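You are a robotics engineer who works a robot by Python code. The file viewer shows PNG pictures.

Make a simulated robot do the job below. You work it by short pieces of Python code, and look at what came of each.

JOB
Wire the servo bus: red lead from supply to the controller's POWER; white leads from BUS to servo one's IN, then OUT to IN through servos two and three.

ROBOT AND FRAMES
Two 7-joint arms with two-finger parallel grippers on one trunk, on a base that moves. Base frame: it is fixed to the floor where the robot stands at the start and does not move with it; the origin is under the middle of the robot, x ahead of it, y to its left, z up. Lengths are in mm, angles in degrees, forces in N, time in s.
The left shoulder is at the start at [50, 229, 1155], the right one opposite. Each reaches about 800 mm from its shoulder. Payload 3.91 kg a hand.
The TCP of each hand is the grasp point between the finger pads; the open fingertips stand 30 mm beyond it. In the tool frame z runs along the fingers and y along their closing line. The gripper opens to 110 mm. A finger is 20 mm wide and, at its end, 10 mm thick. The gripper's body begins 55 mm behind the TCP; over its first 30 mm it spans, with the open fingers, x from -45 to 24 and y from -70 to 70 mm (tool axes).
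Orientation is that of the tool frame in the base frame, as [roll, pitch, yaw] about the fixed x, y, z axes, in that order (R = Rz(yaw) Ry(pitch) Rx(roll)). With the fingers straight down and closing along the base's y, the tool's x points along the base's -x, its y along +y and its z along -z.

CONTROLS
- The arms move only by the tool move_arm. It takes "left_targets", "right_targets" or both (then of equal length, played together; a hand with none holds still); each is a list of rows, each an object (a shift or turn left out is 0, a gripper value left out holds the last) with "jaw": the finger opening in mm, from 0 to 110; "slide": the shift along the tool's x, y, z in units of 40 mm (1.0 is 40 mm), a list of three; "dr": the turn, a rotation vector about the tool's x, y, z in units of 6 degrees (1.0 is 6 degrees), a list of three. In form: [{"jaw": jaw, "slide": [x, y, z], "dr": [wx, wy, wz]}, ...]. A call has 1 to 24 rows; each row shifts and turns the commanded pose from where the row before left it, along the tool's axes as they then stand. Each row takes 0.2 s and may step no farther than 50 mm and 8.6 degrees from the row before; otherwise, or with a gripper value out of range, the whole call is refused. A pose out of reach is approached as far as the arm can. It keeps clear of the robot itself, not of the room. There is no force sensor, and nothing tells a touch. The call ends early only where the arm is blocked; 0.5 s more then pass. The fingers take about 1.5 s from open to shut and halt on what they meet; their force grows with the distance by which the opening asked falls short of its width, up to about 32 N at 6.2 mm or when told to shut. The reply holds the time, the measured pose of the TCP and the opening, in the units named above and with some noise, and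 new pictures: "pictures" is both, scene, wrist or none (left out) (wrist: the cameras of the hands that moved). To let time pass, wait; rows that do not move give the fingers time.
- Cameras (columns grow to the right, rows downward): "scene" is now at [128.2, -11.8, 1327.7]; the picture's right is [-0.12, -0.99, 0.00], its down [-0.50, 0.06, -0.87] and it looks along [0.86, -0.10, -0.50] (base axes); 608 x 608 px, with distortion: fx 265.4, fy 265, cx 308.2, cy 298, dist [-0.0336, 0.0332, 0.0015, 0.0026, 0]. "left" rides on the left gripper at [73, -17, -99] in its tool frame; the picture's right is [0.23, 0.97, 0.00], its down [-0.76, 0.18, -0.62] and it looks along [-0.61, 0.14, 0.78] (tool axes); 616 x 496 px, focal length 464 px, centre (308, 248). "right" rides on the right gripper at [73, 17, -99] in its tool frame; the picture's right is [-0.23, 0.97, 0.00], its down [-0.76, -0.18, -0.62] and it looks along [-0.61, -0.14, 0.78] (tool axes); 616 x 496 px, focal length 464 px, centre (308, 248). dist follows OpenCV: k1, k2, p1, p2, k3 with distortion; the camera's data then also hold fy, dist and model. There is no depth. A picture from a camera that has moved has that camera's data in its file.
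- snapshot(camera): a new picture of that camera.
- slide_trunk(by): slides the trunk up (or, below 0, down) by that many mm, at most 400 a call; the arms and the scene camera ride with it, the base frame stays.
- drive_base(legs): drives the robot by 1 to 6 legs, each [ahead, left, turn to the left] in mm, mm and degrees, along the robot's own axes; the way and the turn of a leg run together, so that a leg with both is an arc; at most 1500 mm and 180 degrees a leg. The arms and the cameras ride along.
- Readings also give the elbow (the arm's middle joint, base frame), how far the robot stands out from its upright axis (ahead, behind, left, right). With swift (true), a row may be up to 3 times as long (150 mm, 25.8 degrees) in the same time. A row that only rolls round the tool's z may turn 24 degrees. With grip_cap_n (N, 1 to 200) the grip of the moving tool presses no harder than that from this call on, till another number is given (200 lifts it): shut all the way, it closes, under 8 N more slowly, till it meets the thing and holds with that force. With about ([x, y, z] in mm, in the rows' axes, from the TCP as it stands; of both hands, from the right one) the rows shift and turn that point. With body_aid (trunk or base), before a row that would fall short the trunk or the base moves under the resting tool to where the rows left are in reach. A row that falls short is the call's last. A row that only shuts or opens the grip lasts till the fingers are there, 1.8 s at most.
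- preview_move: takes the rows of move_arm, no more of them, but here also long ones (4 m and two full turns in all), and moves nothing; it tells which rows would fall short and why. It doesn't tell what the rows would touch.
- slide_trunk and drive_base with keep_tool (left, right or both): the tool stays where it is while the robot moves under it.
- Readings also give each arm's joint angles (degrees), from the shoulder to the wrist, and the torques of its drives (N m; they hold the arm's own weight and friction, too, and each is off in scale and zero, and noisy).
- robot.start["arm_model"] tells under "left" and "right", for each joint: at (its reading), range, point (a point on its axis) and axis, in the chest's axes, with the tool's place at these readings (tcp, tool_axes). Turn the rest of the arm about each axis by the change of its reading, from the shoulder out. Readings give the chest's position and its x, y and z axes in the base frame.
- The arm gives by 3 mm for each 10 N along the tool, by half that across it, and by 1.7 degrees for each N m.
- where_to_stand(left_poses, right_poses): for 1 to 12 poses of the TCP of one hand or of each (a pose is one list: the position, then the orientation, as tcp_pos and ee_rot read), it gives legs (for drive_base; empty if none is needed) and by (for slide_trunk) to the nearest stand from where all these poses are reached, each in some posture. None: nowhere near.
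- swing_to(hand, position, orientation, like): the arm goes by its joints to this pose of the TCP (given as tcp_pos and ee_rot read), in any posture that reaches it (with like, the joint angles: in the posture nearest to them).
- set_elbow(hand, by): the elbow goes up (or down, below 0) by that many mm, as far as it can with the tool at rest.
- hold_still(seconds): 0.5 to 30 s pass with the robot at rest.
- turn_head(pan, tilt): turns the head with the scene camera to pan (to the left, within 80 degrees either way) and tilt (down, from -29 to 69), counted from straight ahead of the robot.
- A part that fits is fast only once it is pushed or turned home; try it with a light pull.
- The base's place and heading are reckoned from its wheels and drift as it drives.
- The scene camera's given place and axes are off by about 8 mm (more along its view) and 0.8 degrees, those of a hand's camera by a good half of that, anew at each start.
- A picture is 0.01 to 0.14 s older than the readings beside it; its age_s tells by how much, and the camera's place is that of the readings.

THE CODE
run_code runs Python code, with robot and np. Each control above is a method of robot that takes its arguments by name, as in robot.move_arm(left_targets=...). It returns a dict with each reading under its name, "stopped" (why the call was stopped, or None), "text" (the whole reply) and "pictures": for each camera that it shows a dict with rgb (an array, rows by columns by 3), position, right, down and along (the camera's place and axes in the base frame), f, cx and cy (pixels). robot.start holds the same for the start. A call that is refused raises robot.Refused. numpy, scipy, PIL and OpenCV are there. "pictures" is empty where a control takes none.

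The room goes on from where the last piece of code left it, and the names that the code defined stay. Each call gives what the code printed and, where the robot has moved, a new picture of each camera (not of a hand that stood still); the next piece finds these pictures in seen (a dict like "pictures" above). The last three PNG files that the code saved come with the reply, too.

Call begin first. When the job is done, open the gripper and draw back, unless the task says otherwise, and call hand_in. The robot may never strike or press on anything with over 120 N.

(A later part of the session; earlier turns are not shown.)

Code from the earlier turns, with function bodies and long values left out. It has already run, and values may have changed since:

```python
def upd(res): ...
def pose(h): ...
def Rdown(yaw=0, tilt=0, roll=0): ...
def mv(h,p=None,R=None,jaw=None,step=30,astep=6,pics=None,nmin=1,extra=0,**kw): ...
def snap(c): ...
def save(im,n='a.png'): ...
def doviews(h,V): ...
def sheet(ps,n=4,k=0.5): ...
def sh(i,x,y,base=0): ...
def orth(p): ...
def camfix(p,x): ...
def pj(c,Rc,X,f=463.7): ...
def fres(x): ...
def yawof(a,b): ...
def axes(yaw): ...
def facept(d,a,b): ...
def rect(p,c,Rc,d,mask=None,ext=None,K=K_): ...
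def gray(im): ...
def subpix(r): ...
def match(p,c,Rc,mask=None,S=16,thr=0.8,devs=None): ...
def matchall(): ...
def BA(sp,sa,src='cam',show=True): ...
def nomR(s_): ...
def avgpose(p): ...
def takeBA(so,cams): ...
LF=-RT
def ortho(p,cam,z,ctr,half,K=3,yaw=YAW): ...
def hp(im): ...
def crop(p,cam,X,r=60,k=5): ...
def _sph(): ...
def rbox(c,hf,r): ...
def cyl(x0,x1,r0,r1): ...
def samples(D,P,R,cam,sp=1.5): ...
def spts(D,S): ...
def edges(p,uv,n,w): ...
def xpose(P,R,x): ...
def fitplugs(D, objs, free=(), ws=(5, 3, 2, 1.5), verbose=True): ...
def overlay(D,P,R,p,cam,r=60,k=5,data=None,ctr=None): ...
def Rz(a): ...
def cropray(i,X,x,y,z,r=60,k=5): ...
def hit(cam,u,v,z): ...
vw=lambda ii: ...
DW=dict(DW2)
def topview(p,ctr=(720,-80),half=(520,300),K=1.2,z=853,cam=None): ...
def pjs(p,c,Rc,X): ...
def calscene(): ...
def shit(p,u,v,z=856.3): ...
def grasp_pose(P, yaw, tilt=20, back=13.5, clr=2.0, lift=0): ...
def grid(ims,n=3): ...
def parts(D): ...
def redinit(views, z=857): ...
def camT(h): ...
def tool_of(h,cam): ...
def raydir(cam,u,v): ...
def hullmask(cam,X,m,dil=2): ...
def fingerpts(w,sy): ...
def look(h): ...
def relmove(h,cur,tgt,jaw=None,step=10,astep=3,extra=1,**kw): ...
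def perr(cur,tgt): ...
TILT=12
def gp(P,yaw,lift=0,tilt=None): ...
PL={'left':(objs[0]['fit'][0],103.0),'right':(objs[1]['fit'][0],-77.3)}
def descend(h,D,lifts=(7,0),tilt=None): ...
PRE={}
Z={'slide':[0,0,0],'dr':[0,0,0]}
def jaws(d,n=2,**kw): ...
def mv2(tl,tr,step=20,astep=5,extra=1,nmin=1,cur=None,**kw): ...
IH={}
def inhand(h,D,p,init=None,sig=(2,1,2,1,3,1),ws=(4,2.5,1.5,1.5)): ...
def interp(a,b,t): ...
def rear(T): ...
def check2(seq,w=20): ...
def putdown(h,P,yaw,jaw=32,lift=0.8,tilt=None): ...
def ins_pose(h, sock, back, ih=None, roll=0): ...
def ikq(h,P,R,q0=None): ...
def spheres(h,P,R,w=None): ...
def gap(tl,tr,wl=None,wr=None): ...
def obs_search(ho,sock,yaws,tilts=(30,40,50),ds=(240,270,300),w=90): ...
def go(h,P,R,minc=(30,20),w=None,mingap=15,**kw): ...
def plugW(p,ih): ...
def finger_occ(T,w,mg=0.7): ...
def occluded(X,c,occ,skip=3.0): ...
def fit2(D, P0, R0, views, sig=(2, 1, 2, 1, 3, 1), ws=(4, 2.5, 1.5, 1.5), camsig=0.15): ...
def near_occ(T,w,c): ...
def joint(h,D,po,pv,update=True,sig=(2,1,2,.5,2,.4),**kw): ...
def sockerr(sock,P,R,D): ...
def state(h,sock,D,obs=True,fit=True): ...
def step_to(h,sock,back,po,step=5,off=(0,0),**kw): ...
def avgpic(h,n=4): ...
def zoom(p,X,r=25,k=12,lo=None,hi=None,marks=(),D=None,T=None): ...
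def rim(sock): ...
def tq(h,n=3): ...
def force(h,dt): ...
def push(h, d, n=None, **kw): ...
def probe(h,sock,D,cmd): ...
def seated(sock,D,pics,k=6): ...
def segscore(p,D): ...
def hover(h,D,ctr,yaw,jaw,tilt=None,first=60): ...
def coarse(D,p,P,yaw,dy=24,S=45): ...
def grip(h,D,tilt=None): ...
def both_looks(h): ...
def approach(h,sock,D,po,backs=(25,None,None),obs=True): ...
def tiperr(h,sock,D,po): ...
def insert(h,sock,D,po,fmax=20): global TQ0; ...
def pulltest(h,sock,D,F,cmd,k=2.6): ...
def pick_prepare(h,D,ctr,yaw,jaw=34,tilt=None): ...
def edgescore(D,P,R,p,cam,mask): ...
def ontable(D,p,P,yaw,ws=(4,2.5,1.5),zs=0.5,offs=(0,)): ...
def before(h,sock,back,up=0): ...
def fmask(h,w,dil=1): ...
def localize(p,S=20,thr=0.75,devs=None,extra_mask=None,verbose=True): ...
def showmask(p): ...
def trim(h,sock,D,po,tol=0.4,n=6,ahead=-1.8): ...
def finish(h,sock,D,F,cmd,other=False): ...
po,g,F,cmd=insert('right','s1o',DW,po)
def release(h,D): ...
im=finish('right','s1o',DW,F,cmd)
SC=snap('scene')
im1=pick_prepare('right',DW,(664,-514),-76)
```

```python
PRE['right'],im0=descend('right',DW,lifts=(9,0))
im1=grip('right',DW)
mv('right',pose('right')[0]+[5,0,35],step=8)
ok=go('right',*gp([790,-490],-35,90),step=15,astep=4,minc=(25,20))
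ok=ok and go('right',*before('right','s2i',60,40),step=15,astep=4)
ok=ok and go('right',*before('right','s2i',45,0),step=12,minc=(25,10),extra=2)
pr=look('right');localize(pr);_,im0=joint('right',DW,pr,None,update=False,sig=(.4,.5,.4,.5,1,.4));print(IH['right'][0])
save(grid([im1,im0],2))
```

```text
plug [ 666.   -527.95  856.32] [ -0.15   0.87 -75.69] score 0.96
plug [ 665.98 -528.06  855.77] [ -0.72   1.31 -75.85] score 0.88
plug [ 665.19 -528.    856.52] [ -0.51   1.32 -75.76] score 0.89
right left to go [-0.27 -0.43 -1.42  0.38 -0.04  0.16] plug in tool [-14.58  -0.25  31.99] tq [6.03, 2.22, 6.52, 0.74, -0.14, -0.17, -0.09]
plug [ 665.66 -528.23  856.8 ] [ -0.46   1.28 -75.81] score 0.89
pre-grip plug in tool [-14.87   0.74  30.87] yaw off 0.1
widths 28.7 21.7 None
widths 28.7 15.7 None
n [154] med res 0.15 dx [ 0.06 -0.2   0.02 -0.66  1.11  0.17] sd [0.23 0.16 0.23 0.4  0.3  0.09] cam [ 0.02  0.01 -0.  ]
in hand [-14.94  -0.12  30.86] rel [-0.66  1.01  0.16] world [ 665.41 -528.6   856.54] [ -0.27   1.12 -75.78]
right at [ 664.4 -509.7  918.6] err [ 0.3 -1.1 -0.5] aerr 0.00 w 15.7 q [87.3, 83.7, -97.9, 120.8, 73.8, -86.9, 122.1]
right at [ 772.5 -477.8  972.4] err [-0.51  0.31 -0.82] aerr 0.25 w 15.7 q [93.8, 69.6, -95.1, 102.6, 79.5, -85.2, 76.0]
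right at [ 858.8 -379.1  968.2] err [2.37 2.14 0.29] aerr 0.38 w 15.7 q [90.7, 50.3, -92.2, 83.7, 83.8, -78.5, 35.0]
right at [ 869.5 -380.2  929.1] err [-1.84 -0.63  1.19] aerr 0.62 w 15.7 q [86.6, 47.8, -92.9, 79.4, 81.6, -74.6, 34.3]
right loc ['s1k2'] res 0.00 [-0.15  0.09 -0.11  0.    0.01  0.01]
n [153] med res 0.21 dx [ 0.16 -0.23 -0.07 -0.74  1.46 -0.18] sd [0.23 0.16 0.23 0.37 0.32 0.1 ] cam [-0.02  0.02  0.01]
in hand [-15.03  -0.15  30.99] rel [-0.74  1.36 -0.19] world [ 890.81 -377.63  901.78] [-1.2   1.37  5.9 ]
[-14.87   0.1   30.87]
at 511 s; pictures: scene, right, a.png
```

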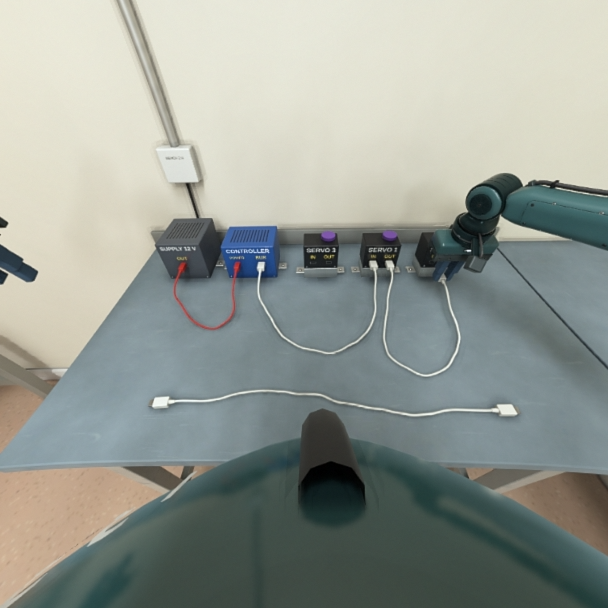

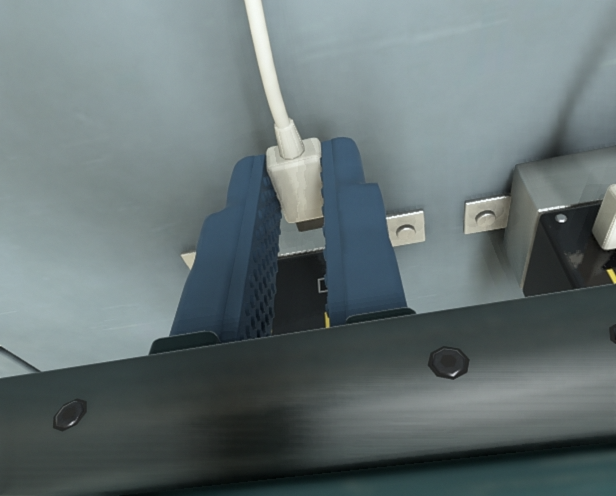

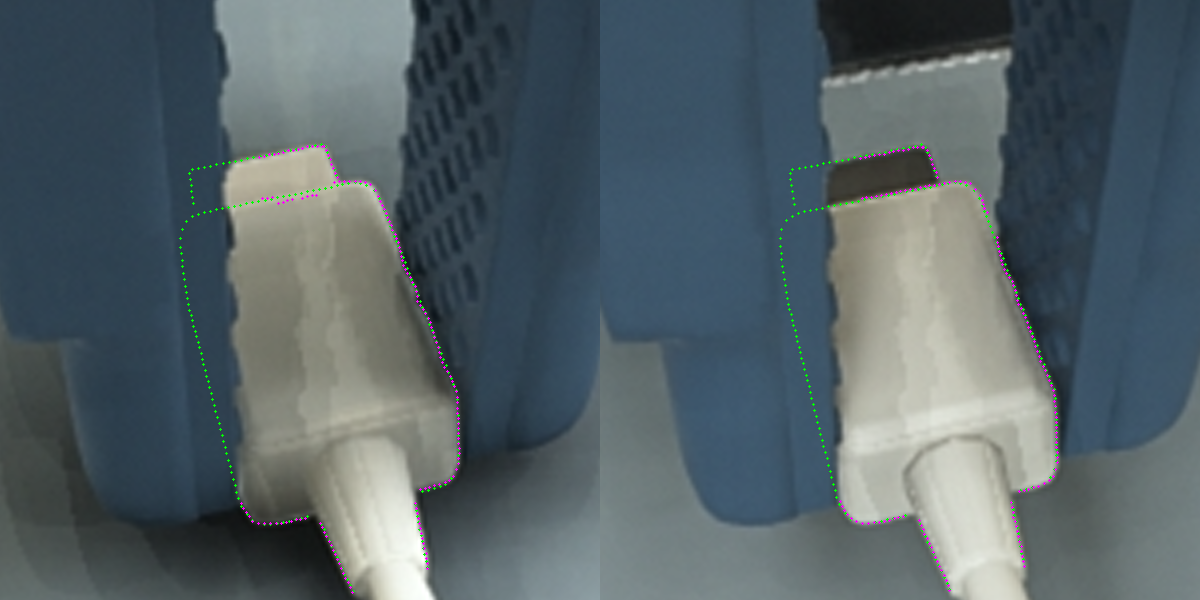

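```python
IH['right']=(np.array([-15.05,-0.15,31.25]),Rdown(0,TILT).T)
po,im=approach('right','s2i',DW,pr,backs=(22,None,None),obs=False)
save(grid([im,showmask(po)],2))
```

```text
right loc ['s1k2', 's2k2'] res 0.02 [ 0.12  0.56  1.04  0.04 -0.02 -0.  ]
   gap(body) 21.10 | tip: ahead -13.09 left -0.03 up -0.58 | roll 0.05 pitch 0.10 yaw -0.21
right loc ['s1k2', 's2k2'] res 0.02 [-0.39 -0.23  0.63 -0.01 -0.   -0.01]
   gap(body) 11.53 | tip: ahead -3.52 left -0.93 up -0.20 | roll 0.09 pitch 0.10 yaw 0.31
right loc ['s1k2', 's2k2'] res 0.02 [-0.02 -0.16  0.09  0.02  0.   -0.03]
   gap(body) 10.75 | tip: ahead -2.74 left -0.16 up -0.01 | roll 0.00 pitch 0.09 yaw -0.19
at 513 s; pictures: scene, right, a.png
```

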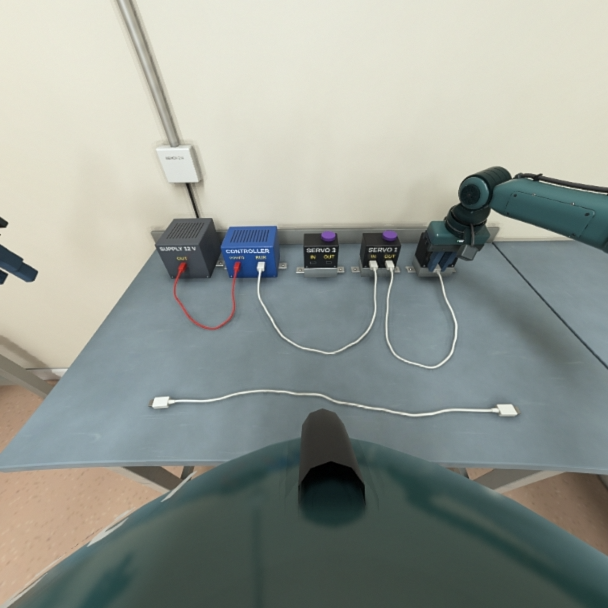

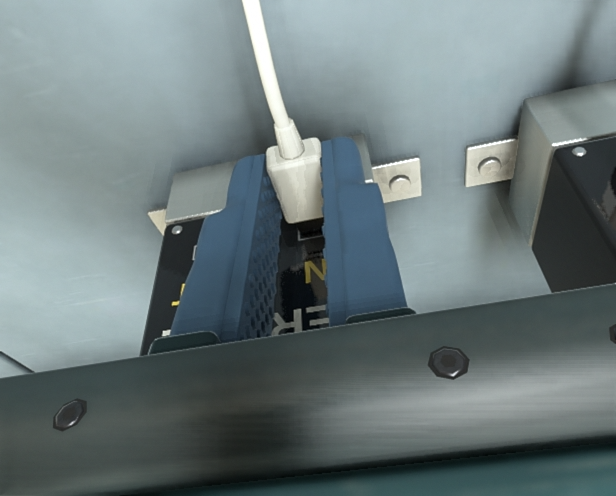

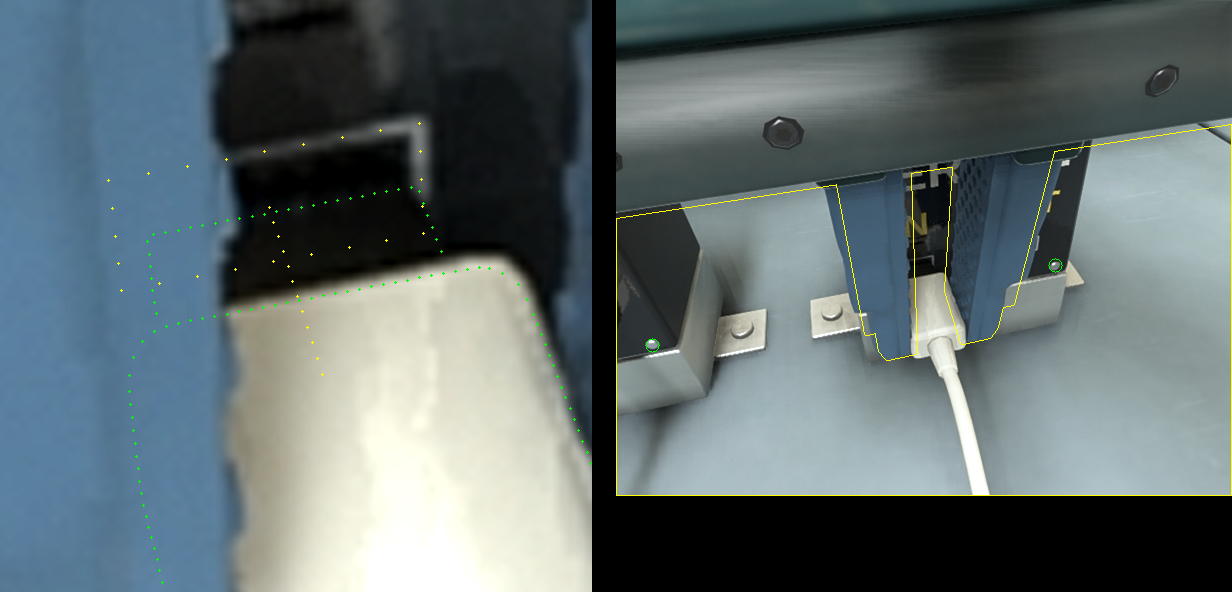

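```python
po=trim('right','s2i',DW,po)
po,g,F,cmd=insert('right','s2i',DW,po)
```

```text
cmd 8.7 gap(body) 8.85 | tip: ahead -0.84 left -0.30 up 0.05 | roll -0.04 pitch -0.01 yaw -0.30 nf 2 F [ 0.3   0.39 -0.48]
cmd 6.7 gap(body) 7.56 | tip: ahead 0.45 left -0.26 up 0.15 | roll 0.04 pitch 0.16 yaw -0.24 nf 2 F [ 3.2   0.59 -1.08]
cmd 4.7 gap(body) 6.65 | tip: ahead 1.36 left -0.09 up 0.15 | roll 0.00 pitch 0.41 yaw -0.26 nf 2 F [ 5.57  0.72 -1.36]
cmd 2.7 gap(body) 5.79 | tip: ahead 2.22 left -0.02 up 0.13 | roll 0.03 pitch 0.51 yaw -0.21 nf 2 F [ 7.09  0.9  -1.55]
cmd 0.7 gap(body) 4.78 | tip: ahead 3.23 left 0.06 up 0.10 | roll -0.00 pitch 0.70 yaw -0.23 nf 2 F [10.97  0.82 -2.35]
cmd -1.3 gap(body) 3.91 | tip: ahead 4.10 left 0.05 up 0.05 | roll 0.05 pitch 0.87 yaw -0.19 nf 2 F [13.69  0.62 -2.69]
cmd -3.3 gap(body) -0.01 | tip: ahead 8.02 left 0.20 up 0.07 | roll -0.00 pitch 0.78 yaw -0.21 nf 2 F [12.1   1.08 -1.97]
cmd -5.3 gap(body) -0.05 | tip: ahead 8.06 left 0.18 up 0.03 | roll 0.01 pitch 0.91 yaw -0.15 nf 2 F [14.71  1.01 -2.88]
cmd -7.3 gap(body) -0.05 | tip: ahead 8.06 left 0.22 up 0.08 | roll 0.03 pitch 1.34 yaw 0.14 nf 3 F [22.88 -0.56 -3.75]
at 532 s; pictures: scene, right
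```

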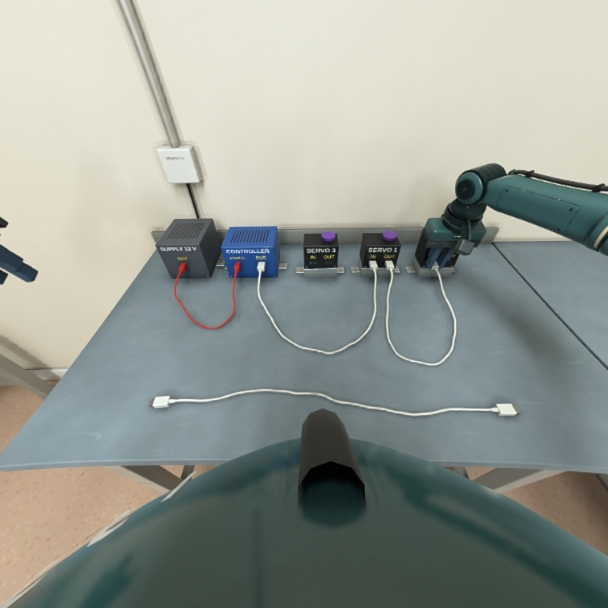

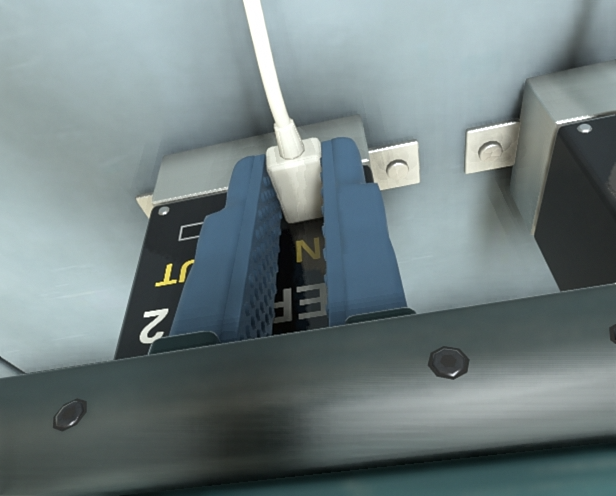

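```python
im=finish('right','s2i',DW,F,cmd)
if im is not None: save(im)
```

```text
cmd -1.3 gap(body) -0.13 | tip: ahead 8.14 left 0.23 up 0.15 | roll -0.02 pitch 0.21 yaw 0.02 nf 2 F [ 5.95  0.59 -0.59]
cmd 2.2 gap(body) -0.17 | tip: ahead 8.18 left 0.24 up 0.09 | roll 0.06 pitch -0.48 yaw 0.05 nf 2 F [-5.23  0.18  0.81]
cmd 1.3 gap(body) -0.15 | tip: ahead 8.16 left 0.21 up 0.08 | roll 0.07 pitch -0.35 yaw 0.07 nf 2 F [-2.85  0.08  0.02]
cmd -3.6 gap(body) -0.14 | tip: ahead 8.15 left 0.22 up 0.08 | roll -0.01 pitch 0.50 yaw 0.06 nf 2 F [10.5   1.02 -2.69]
cmd -0.1 gap(body) -0.19 | tip: ahead 8.19 left 0.19 up 0.06 | roll 0.06 pitch 0.06 yaw 0.08 nf 2 F [ 3.19 -0.15 -0.7 ]
cmd 0.5 gap(body) -0.17 | tip: ahead 8.18 left 0.29 up 0.09 | roll -0.01 pitch -0.05 yaw -0.01 nf 2 F [ 0.41 -0.03 -0.05]
widths 28.7 25.8 None
right loc ['s1k2', 's2t1', 's2k2'] res 0.09 [-0.33 -0.35  0.11  0.02 -0.01 -0.04]
n [177] med res 0.09 dx [ 0.37  0.09  0.12 -1.26  0.25 -0.11] sd [0.32 0.15 0.29 0.48 0.61 0.13] cam [-0.   -0.01 -0.01]
s2i gap(body) -0.37 | tip: ahead 8.38 left 0.07 up 0.08 | roll -1.26 pitch 0.25 yaw -0.11
at 548 s; pictures: scene, right, a.png
```

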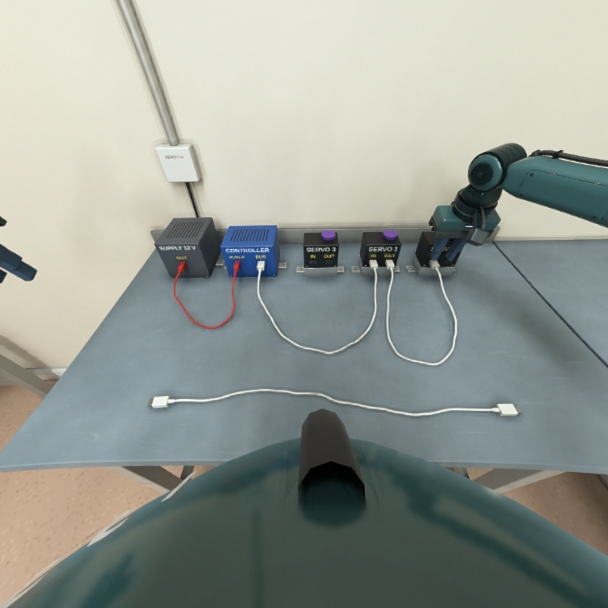

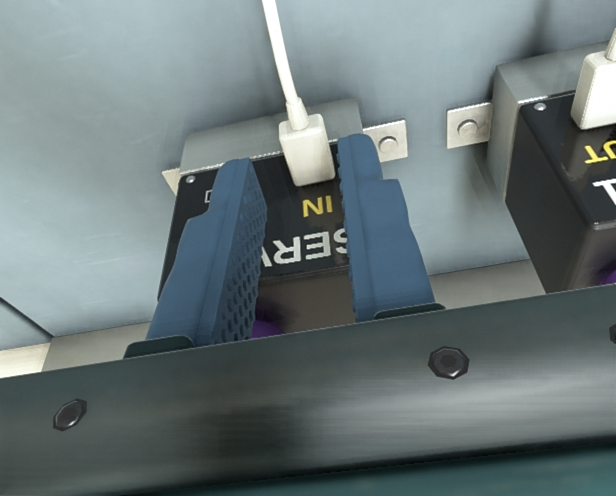

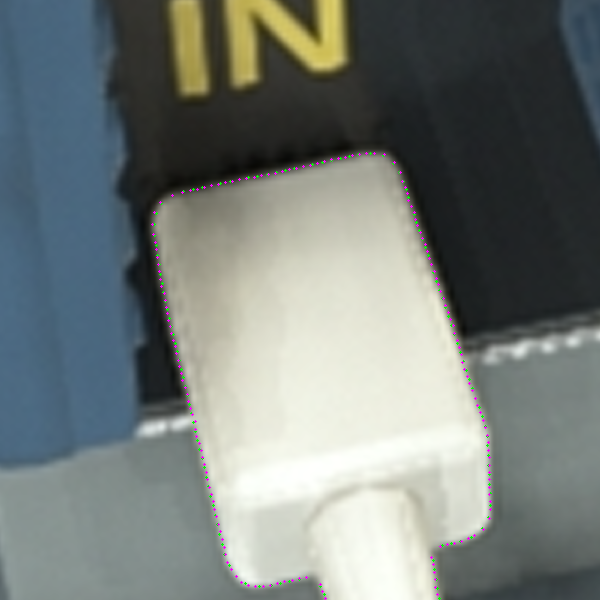

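```python
go('right',[850,-380,1030],Rdown(7,15),minc=(30,5))
go('right',[680,-450,1030],Rdown(-45,12))
SC=snap('scene');save(topview(SC,ctr=(720,-140)),'b.png')
for t in(12,16):
    for lf,bk in((0,0),(60,25)):
        P,R=gp([531,173],96,lf,t);q,e,m=ikq('left',P-axes(96)[0]*bk,R,[100,55,-112,130,80,-82,155]);print(t,lf,np.round(q),round(e,1),round(m))
    P,R=ins_pose('left','s3i',-6,ih=(np.array([-15,0,30.]),Rdown(0,t).T));q,e,m=ikq('left',P,R,[95,30,-105,70,90,-70,50]);print(t,'ins',np.round(q),round(e,1),round(m))
for lf,bk in((0,0),(60,25)):
    P,R=gp([590,-446],-82,lf);q,e,m=ikq('right',P-axes(-82)[0]*bk,R,[100,70,-112,135,80,-82,150]);print(lf,np.round(q),round(e,1),round(m))
```

```text
right at [ 849.1 -381.1 1028.8] err [-0.9 -1.1 -1.2] aerr 0.39 w 25.8 q [96.6, 53.0, -89.8, 88.4, 84.7, -83.2, 36.4]
right at [ 680.8 -450.  1030.2] err [0.8 0.  0.2] aerr 0.47 w 25.8 q [98.2, 76.9, -87.6, 123.1, 85.6, -99.3, 97.3]
12 0 [  95.   61. -118.  134.   72.  -83.  164.] 0.0 8
12 60 [ 103.   57. -112.  136.   84.  -89.  167.] 0.0 5
12 ins [  89.   -8. -103.   32.   92.  -73.   41.] 0.0 15
16 0 [  95.   57. -118.  133.   72.  -86.  167.] 0.0 5
16 60 [ 103.   54. -113.  136.   84.  -92.  170.] 0.0 2
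16 ins [  90.   -4. -104.   42.   89.  -69.   47.] 0.0 19
0 [  95.   76. -118.  137.   68.  -84.  154.] 0.0 7
60 [ 103.   73. -112.  141.   80.  -92.  158.] 0.0 3
at 551 s; pictures: scene, right, b.png
```

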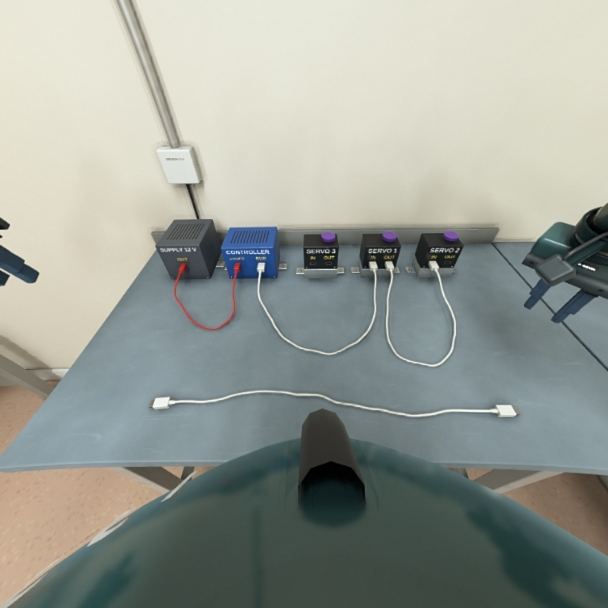

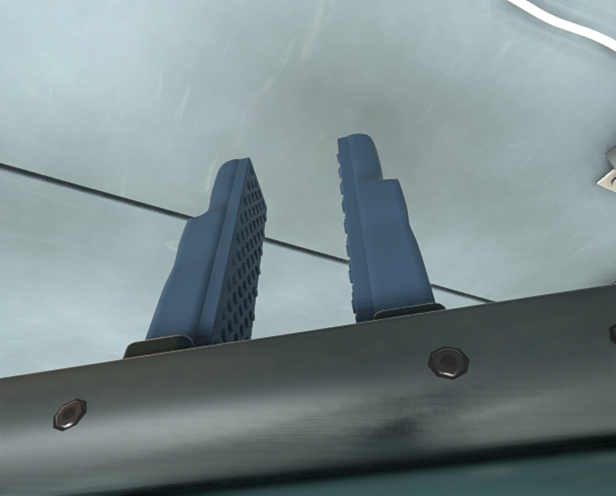

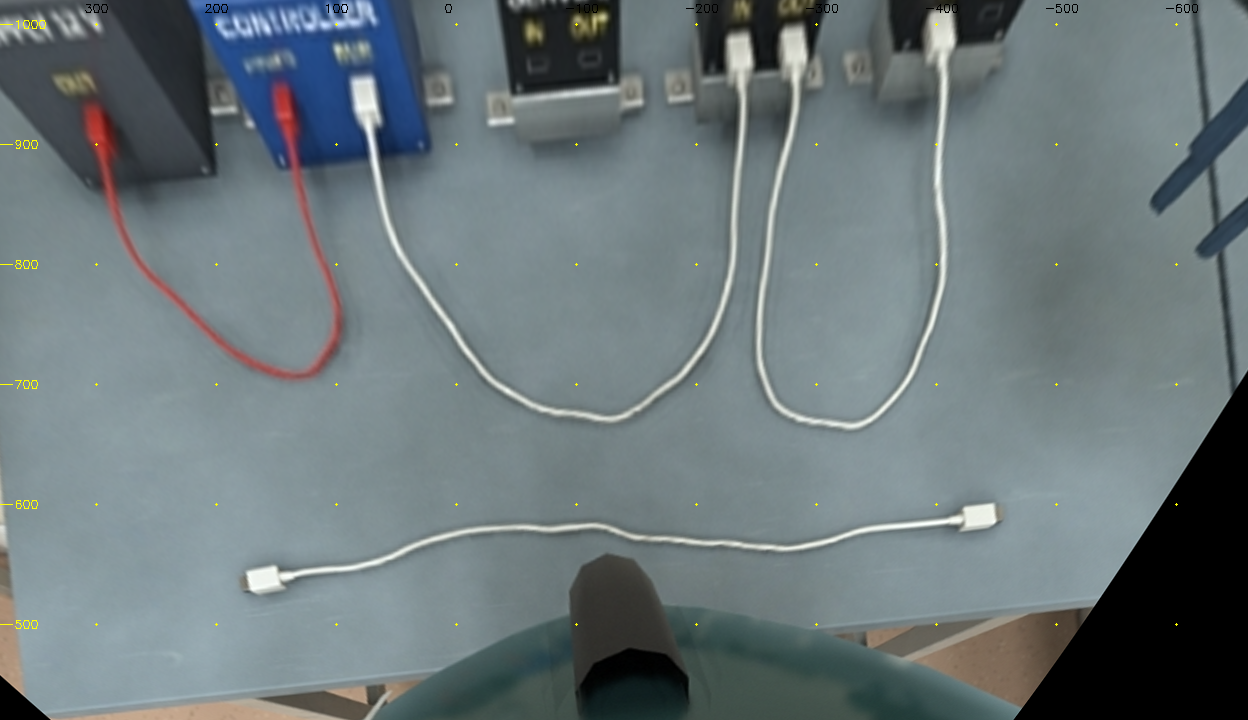

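```python
def hover(h,D,ctr,yaw,jaw,tilt=None,first=55,bk=12):
    P=np.array([ctr[0],ctr[1],0.])+axes(yaw)[0]*13
    T=gp(P,yaw,first,tilt)
    if not go(h,T[0]-axes(yaw)[0]*bk,T[1],jaw=max(jaw,50),extra=2,minc=(25,15)): return None
    p=look(h);P,yaw=coarse(D,p,P,yaw);P,yaw,im=ontable(D,p,P,yaw,ws=(4,2.5,1.5));PL[h]=(P,yaw);return im
im1=pick_prepare('right',DW,(588,-434),-83)
im2=pick_prepare('left',DW,(534,159),95)
save(grid([i for i in(im1,im2) if i is not None],2))
```

```text
right at [ 587.4 -416.   940.2] err [ 1.81 -1.59  1.98] aerr 0.24 w 49.8 q [85.2, 76.6, -92.5, 140.1, 78.3, -97.2, 154.1]
coarse [ 589.27 -450.34  856.38] -84.5 0.83
plug [ 589.53 -445.12  856.46] [ -0.05   0.76 -83.31] score 0.99
right at [ 586.  -425.4  905.5] err [-1.12 -0.88  0.28] aerr 0.41 w 33.7 q [80.0, 78.3, -95.6, 138.9, 71.5, -91.9, 152.6]
left at [535.6 135.4 938.9] err [-0.12 -3.94  0.68] aerr 0.23 w 49.7 q [88.5, 61.0, -97.2, 136.3, 80.0, -96.2, 163.0]
coarse [531.59 170.22 856.38] 101.0 0.82
plug [531.46 169.97 856.41] [  0.12   0.83 101.14] score 0.97
left at [535.9 151.3 906.4] err [0.43 1.67 1.18] aerr 0.36 w 33.8 q [85.5, 63.4, -99.4, 134.2, 76.2, -93.5, 165.9]
at 559 s; pictures: scene, right, left, a.png
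```

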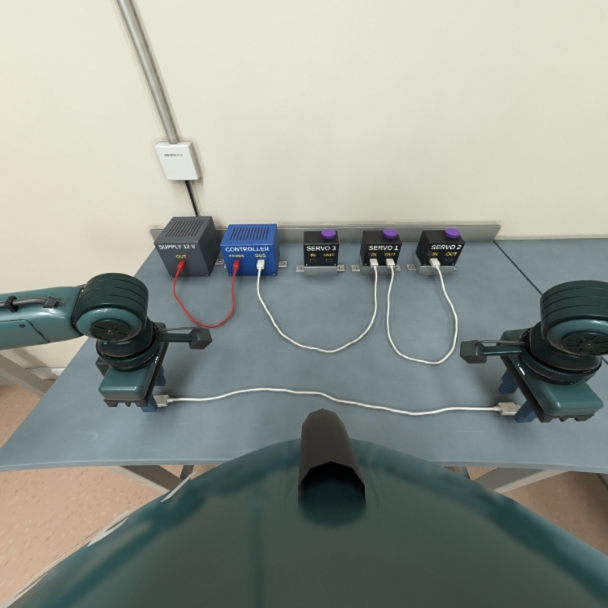

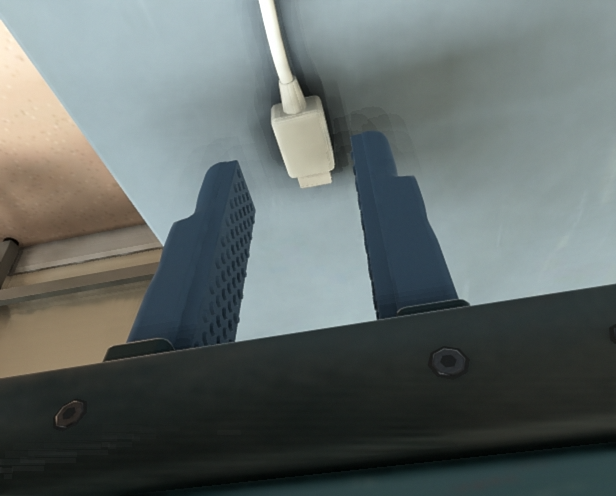

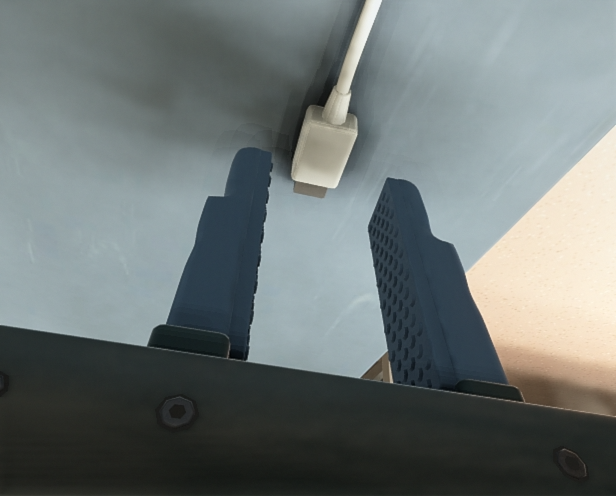

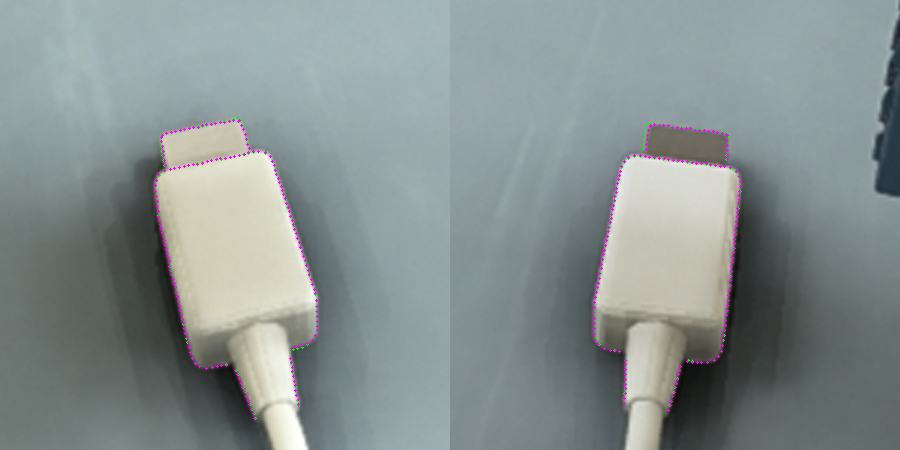

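```python
ims=[]
for h in('right','left'):
    PRE[h],im0=descend(h,DW,lifts=(9,0))
for h in('right','left'): ims.append(grip(h,DW))
save(grid(ims,2))
seq=[(gp([540,160],97,40),gp([597,-440],-79,40)),(gp([590,115],80,190),gp([640,-430],-62,190)),(gp([710,20],42,220),gp([750,-425],-30,220)),(before('left','s3i',65,140),before('right','s2o',65,140)),(before('left','s3i',50),before('right','s2o',50))]
check2(seq)
```

```text
plug [ 590.15 -444.62  856.65] [ -0.41   1.39 -83.42] score 0.95
plug [ 589.83 -444.95  857.01] [ -0.21   1.52 -83.49] score 0.88
plug [ 590.23 -443.7   857.05] [ -0.14   1.52 -83.38] score 0.87
right left to go [ 1.22  0.14  0.29 -0.17 -0.39 -0.21] plug in tool [-15.02   1.32  29.56] tq [4.88, 2.22, 5.09, 1.86, -0.14, -0.14, -0.05]
plug [531.75 169.91 856.94] [  0.44   1.12 101.1 ] score 0.99
plug [532.13 168.98 856.12] [  0.55   1.45 101.18] score 0.99
plug [532.11 169.78 856.53] [  0.69   1.54 101.31] score 0.99
left left to go [ 0.36 -0.17  0.27 -0.08  0.05  0.33] plug in tool [-14.52  -0.17  30.12] tq [8.35, -0.03, 4.16, 2.61, -0.02, -0.14, -0.01]
plug [ 589.65 -445.13  856.52] [ -0.26   1.83 -83.37] score 0.88
pre-grip plug in tool [-15.04  -0.5   30.66] yaw off 0.1
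widths 33.8 21.9 None
widths 33.8 15.8 None
n [152] med res 0.17 dx [-0.08 -0.3   0.06 -0.3   1.8  -0.32] sd [0.23 0.16 0.24 0.39 0.29 0.09] cam [ 0.03 -0.01 -0.01]
in hand [-14.96  -0.23  30.58] rel [-0.31  1.81 -0.33] world [ 589.76 -445.16  856.57] [ -0.23   1.83 -83.82]
plug [532.37 168.64 856.54] [  0.76   1.56 101.32] score 0.97
pre-grip plug in tool [-15.42  -0.36  30.63] yaw off -0.2
widths 21.4 15.7 None
widths 15.8 15.7 None
n [154] med res 0.16 dx [-0.41 -0.38 -0.28  0.31  1.77 -0.14] sd [0.23 0.16 0.22 0.36 0.31 0.1 ] cam [-0.04  0.05  0.04]
in hand [-14.9    0.09  30.85] rel [ 0.31  1.28 -0.13] world [531.51 168.81 856.84] [  0.3    1.83 101.36]
gap 293 span [551, 548, 545, 542, 539, 536] clear [  5 269] [  4 278]
gap 241 span [536, 525, 515, 504, 494, 484] clear [ 44 224] [ 44 236]
gap 211 span [484, 468, 452, 437, 422, 407] clear [194 178] [194 187]
gap 174 span [407, 393, 380, 366, 353, 340] clear [189  76] [188  75]
gap 174 span [340, 340, 340, 340, 340, 340] clear [49 42] [48 42]
15 every row is in reach
at 568 s; pictures: scene, right, left, a.png
```

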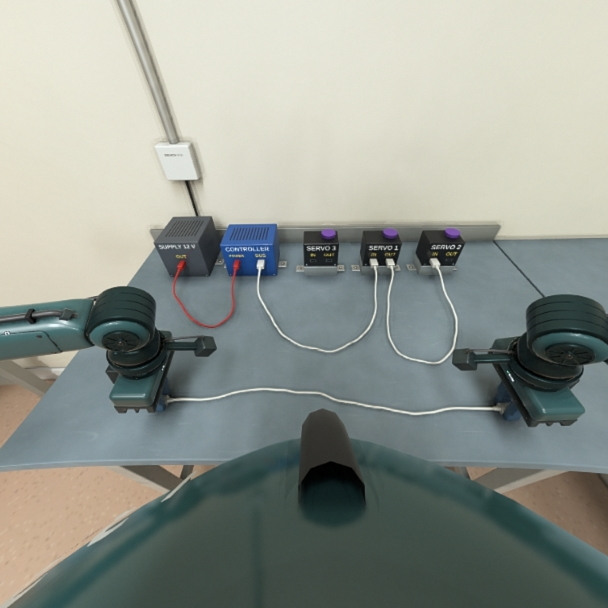

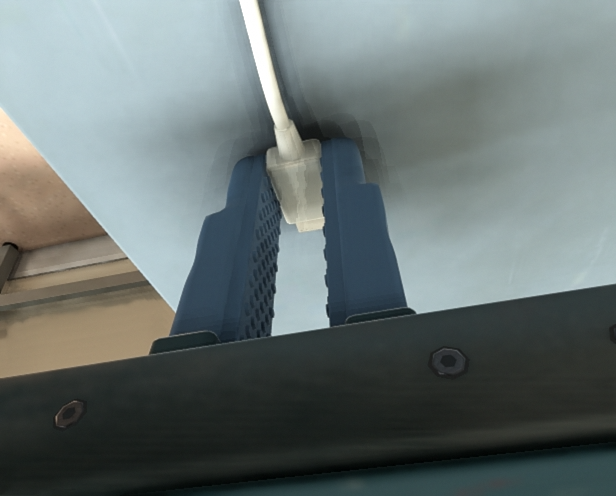

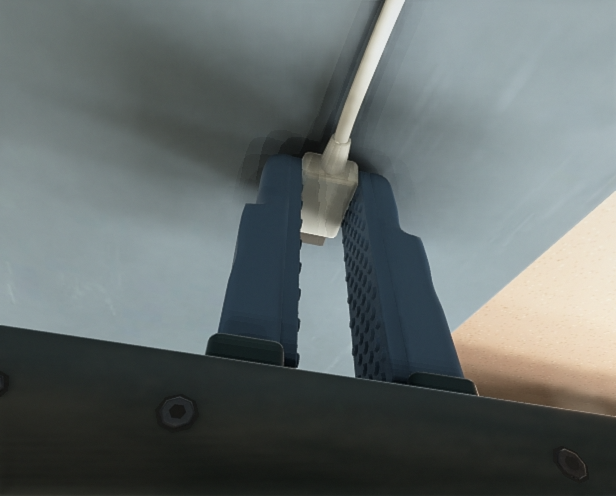

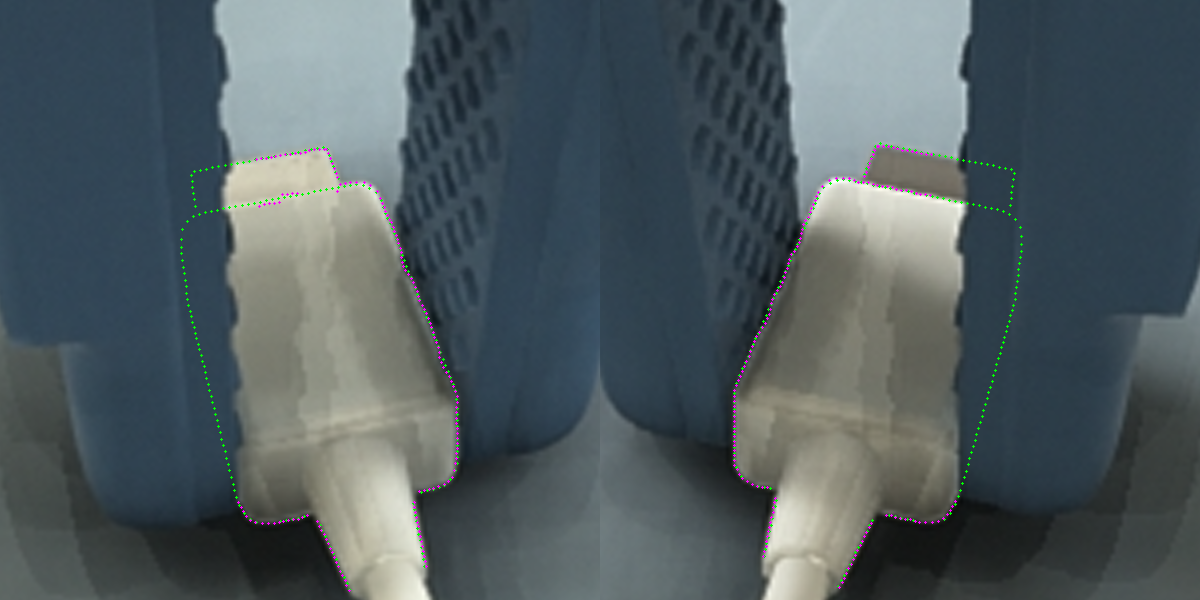

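```python
for tl,tr in seq[:4]:
    if mv2(tl,tr,step=14,astep=4)['stopped']: break
```

```text
left [543.1 139.4 922.5] err [-0.57  0.02  0.72 -0.41  0.05 -0.08] w 15.8 [86.8, 60.7, -96.8, 134.3, 78.5, -96.1, 163.6]
right [ 592.6 -419.1  922.8] err [ 0.44 -0.54  0.42 -0.14  0.17 -0.24] w 15.7 [83.5, 77.1, -94.0, 139.1, 74.8, -94.5, 148.8]
left [ 586.8   93.7 1073.3] err [-0.4   0.88 -0.08  0.26 -0.25  0.16] w 15.8 [113.8, 48.1, -95.1, 124.0, 104.1, -101.8, 147.2]
right [ 631.  -410.6 1072.5] err [-0.74 -1.09  0.72  0.36 -0.03  0.44] w 15.7 [100.0, 70.7, -78.2, 129.9, 96.8, -112.0, 128.4]
left [ 694.6    6.4 1102.7] err [-0.01 -0.28  0.52 -0.27  0.16 -0.42] w 15.8 [111.4, 27.6, -91.9, 100.0, 98.5, -98.3, 106.4]
right [ 732.2 -413.3 1103.4] err [-0.16 -1.33 -0.18 -0.27 -0.08 -0.24] w 15.8 [102.8, 63.8, -80.1, 109.2, 90.6, -106.6, 81.6]
left [ 817.   -81.7 1069.5] err [ 0.73 -2.48 -1.55  0.42 -0.26  0.45] w 15.8 [102.5, 5.4, -91.4, 63.5, 91.9, -88.9, 56.7]
right [ 856.8 -421.8 1067.1] err [-1.07  0.22  0.5   0.08  0.2  -0.11] w 15.8 [95.4, 53.0, -80.4, 80.3, 84.9, -93.6, 27.8]
at 578 s; pictures: scene, right, left
```

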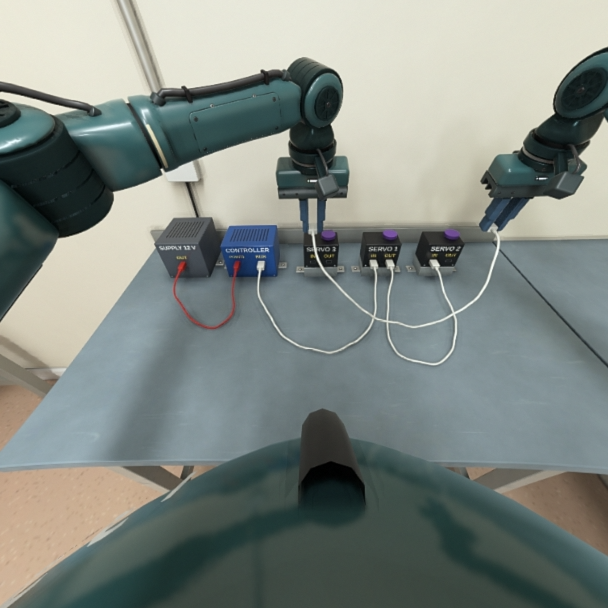

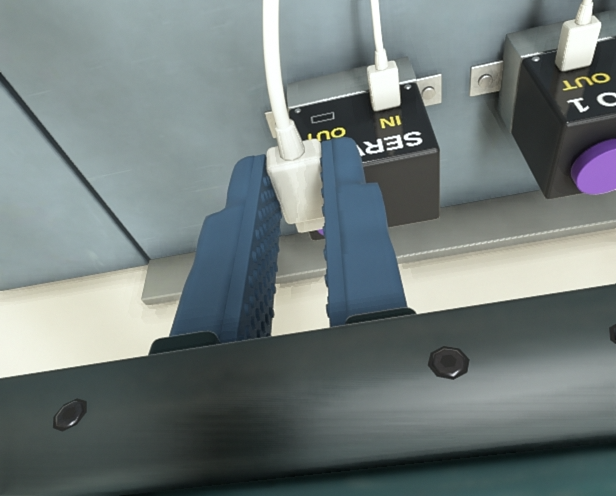

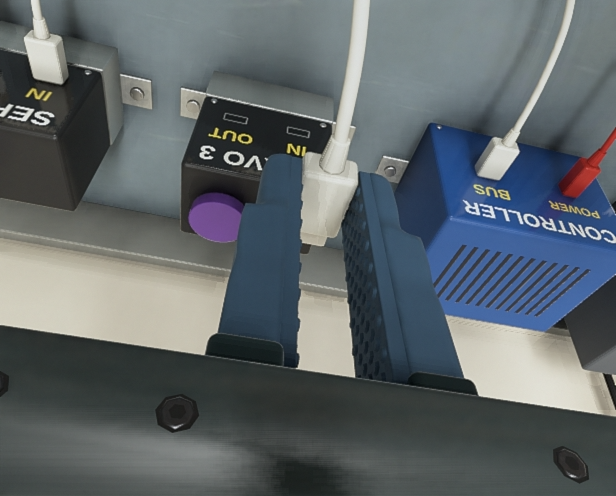

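```python
tr=before('right','s2o',45);tr=(tr[0]-LF*5,tr[1])
mv2(before('left','s3i',45),tr,step=10,extra=3)
pl=look('left');pr=look('right');localize(pl);localize(pr)
ims=[joint(h,DW,p,None,update=False,sig=(.4,.5,.4,.5,1,.4))[1] for h,p in(('left',pl),('right',pr))];save(grid(ims,2));print(IH)
```

```text
left [838.5 -83.4 925.6] err [-0.89  1.44  2.35 -0.41  0.15 -0.31] w 15.8 [89.7, 2.5, -99.0, 58.3, 84.5, -75.8, 56.4]
right [ 876.2 -426.8  927.7] err [-0.03  2.47 -0.1   0.33 -0.28 -0.17] w 15.7 [81.2, 51.5, -83.9, 76.1, 79.6, -77.4, 26.1]
left loc ['conk2', 's3s3o', 's3t2', 's3k1', 's3k2'] res 0.05 [ 0.19 -0.13 -0.28  0.   -0.01 -0.02]
right loc ['s2k2'] res 0.01 [ 0.22  0.03  0.28  0.   -0.02  0.  ]
n [154] med res 0.16 dx [-0.01 -0.14 -0.66  0.35  1.69  0.3 ] sd [0.23 0.16 0.22 0.36 0.31 0.1 ] cam [-0.    0.01  0.09]
in hand [-15.26   0.35  31.37] rel [0.36 1.19 0.31] world [859.29 -80.88 898.49] [0.75 1.51 6.91]
n [154] med res 0.18 dx [ 0.2  -0.32 -0.01 -0.23  1.2  -0.38] sd [0.24 0.16 0.22 0.37 0.36 0.1 ] cam [-0.03  0.03  0.  ]
in hand [-15.26  -0.25  30.72] rel [-0.24  1.22 -0.38] world [ 897.4  -423.68  900.59] [-0.48  1.5   6.07]
{'left': (array([-15.42,   0.5 ,  30.63]), array([[-0.98,  0.  , -0.2 ],
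       [ 0.  ,  1.  ,  0.  ],
       [ 0.2 ,  0.  , -0.98]])), 'right': (array([-15.04,   0.1 ,  30.66]), array([[-0.98,  0.  , -0.21],
       [ 0.  ,  1.  ,  0.  ],
       [ 0.21,  0.  , -0.98]]))}
at 581 s; pictures: scene, right, left, a.png
```

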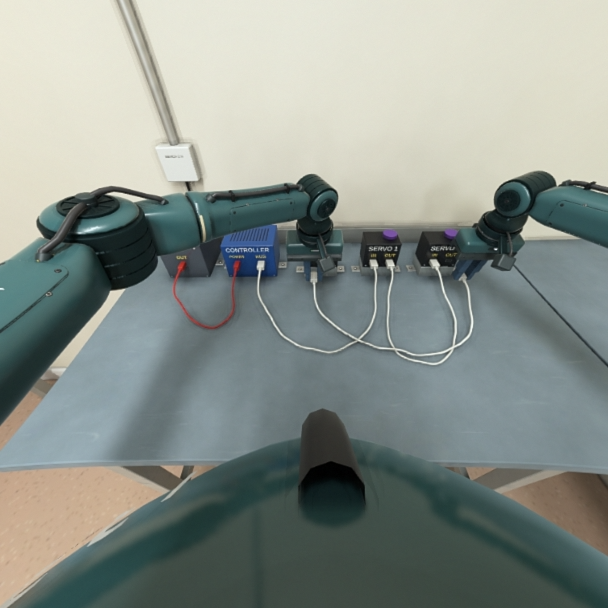

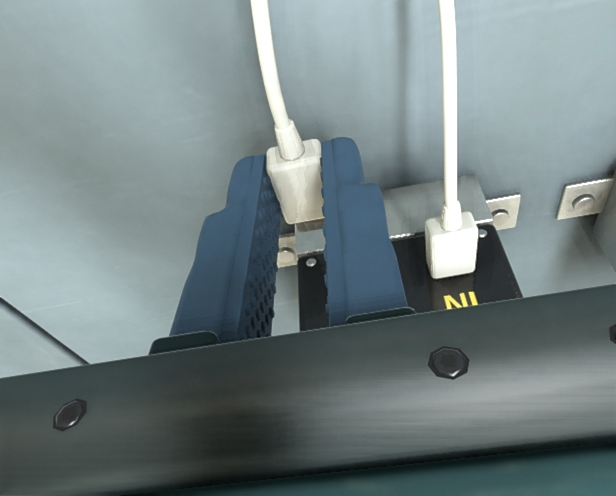

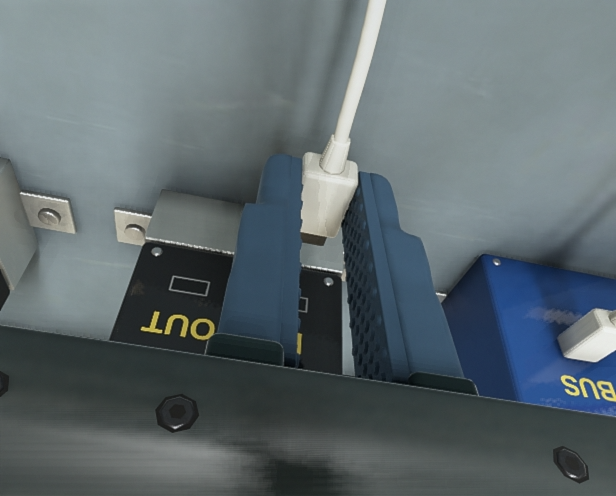

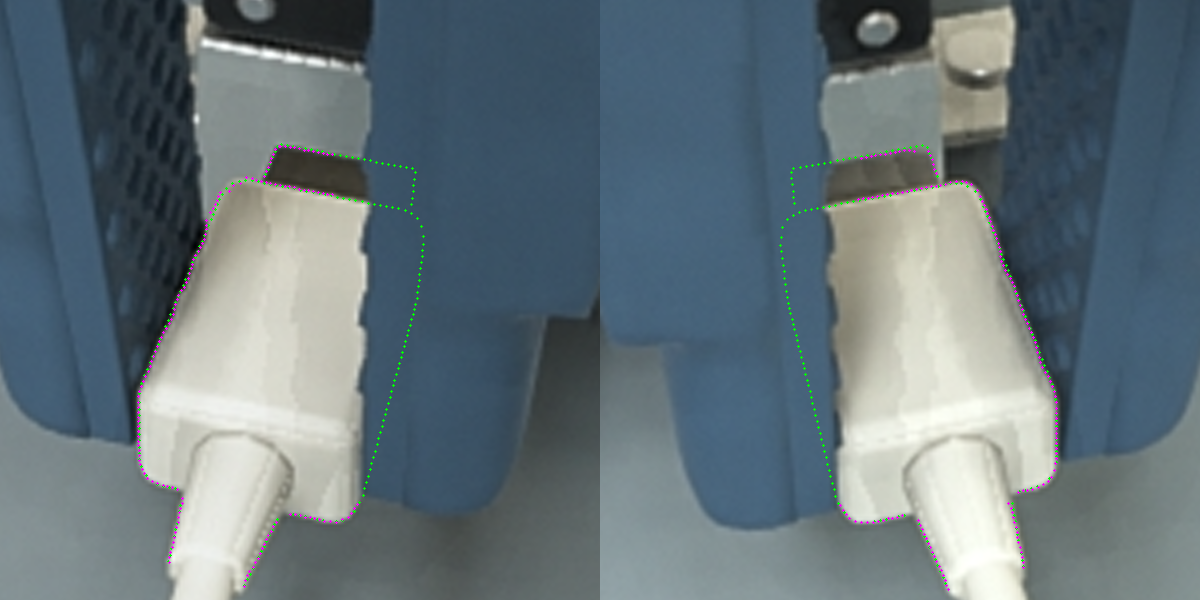

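```python
IH['right']=(np.array([-15.2,-0.25,31.0]),Rdown(0,TILT).T)
IH['left']=(np.array([-15.1,0.45,31.2]),Rdown(0,TILT).T)
po,im=approach('right','s2o',DW,pr,backs=(22,None,None),obs=False)
save(grid([im,showmask(po)],2))
```

```text
right loc ['s2t1'] res 0.01 [ 0.05  0.67  0.3   0.01 -0.01  0.02]
   gap(body) 22.35 | tip: ahead -14.34 left 0.33 up 0.32 | roll -0.10 pitch -0.19 yaw -0.01
right loc ['s2t1'] res 0.01 [ 0.25  0.06  0.35  0.   -0.01 -0.  ]
   gap(body) 10.57 | tip: ahead -2.56 left 0.75 up -0.01 | roll 0.37 pitch -0.20 yaw -0.07
right loc ['s2t1'] res 0.01 [-0.22  0.37 -0.15  0.01  0.01  0.01]
   gap(body) 9.65 | tip: ahead -1.64 left -0.13 up -0.91 | roll -0.15 pitch 0.33 yaw -0.03
at 584 s; pictures: scene, right, a.png
```

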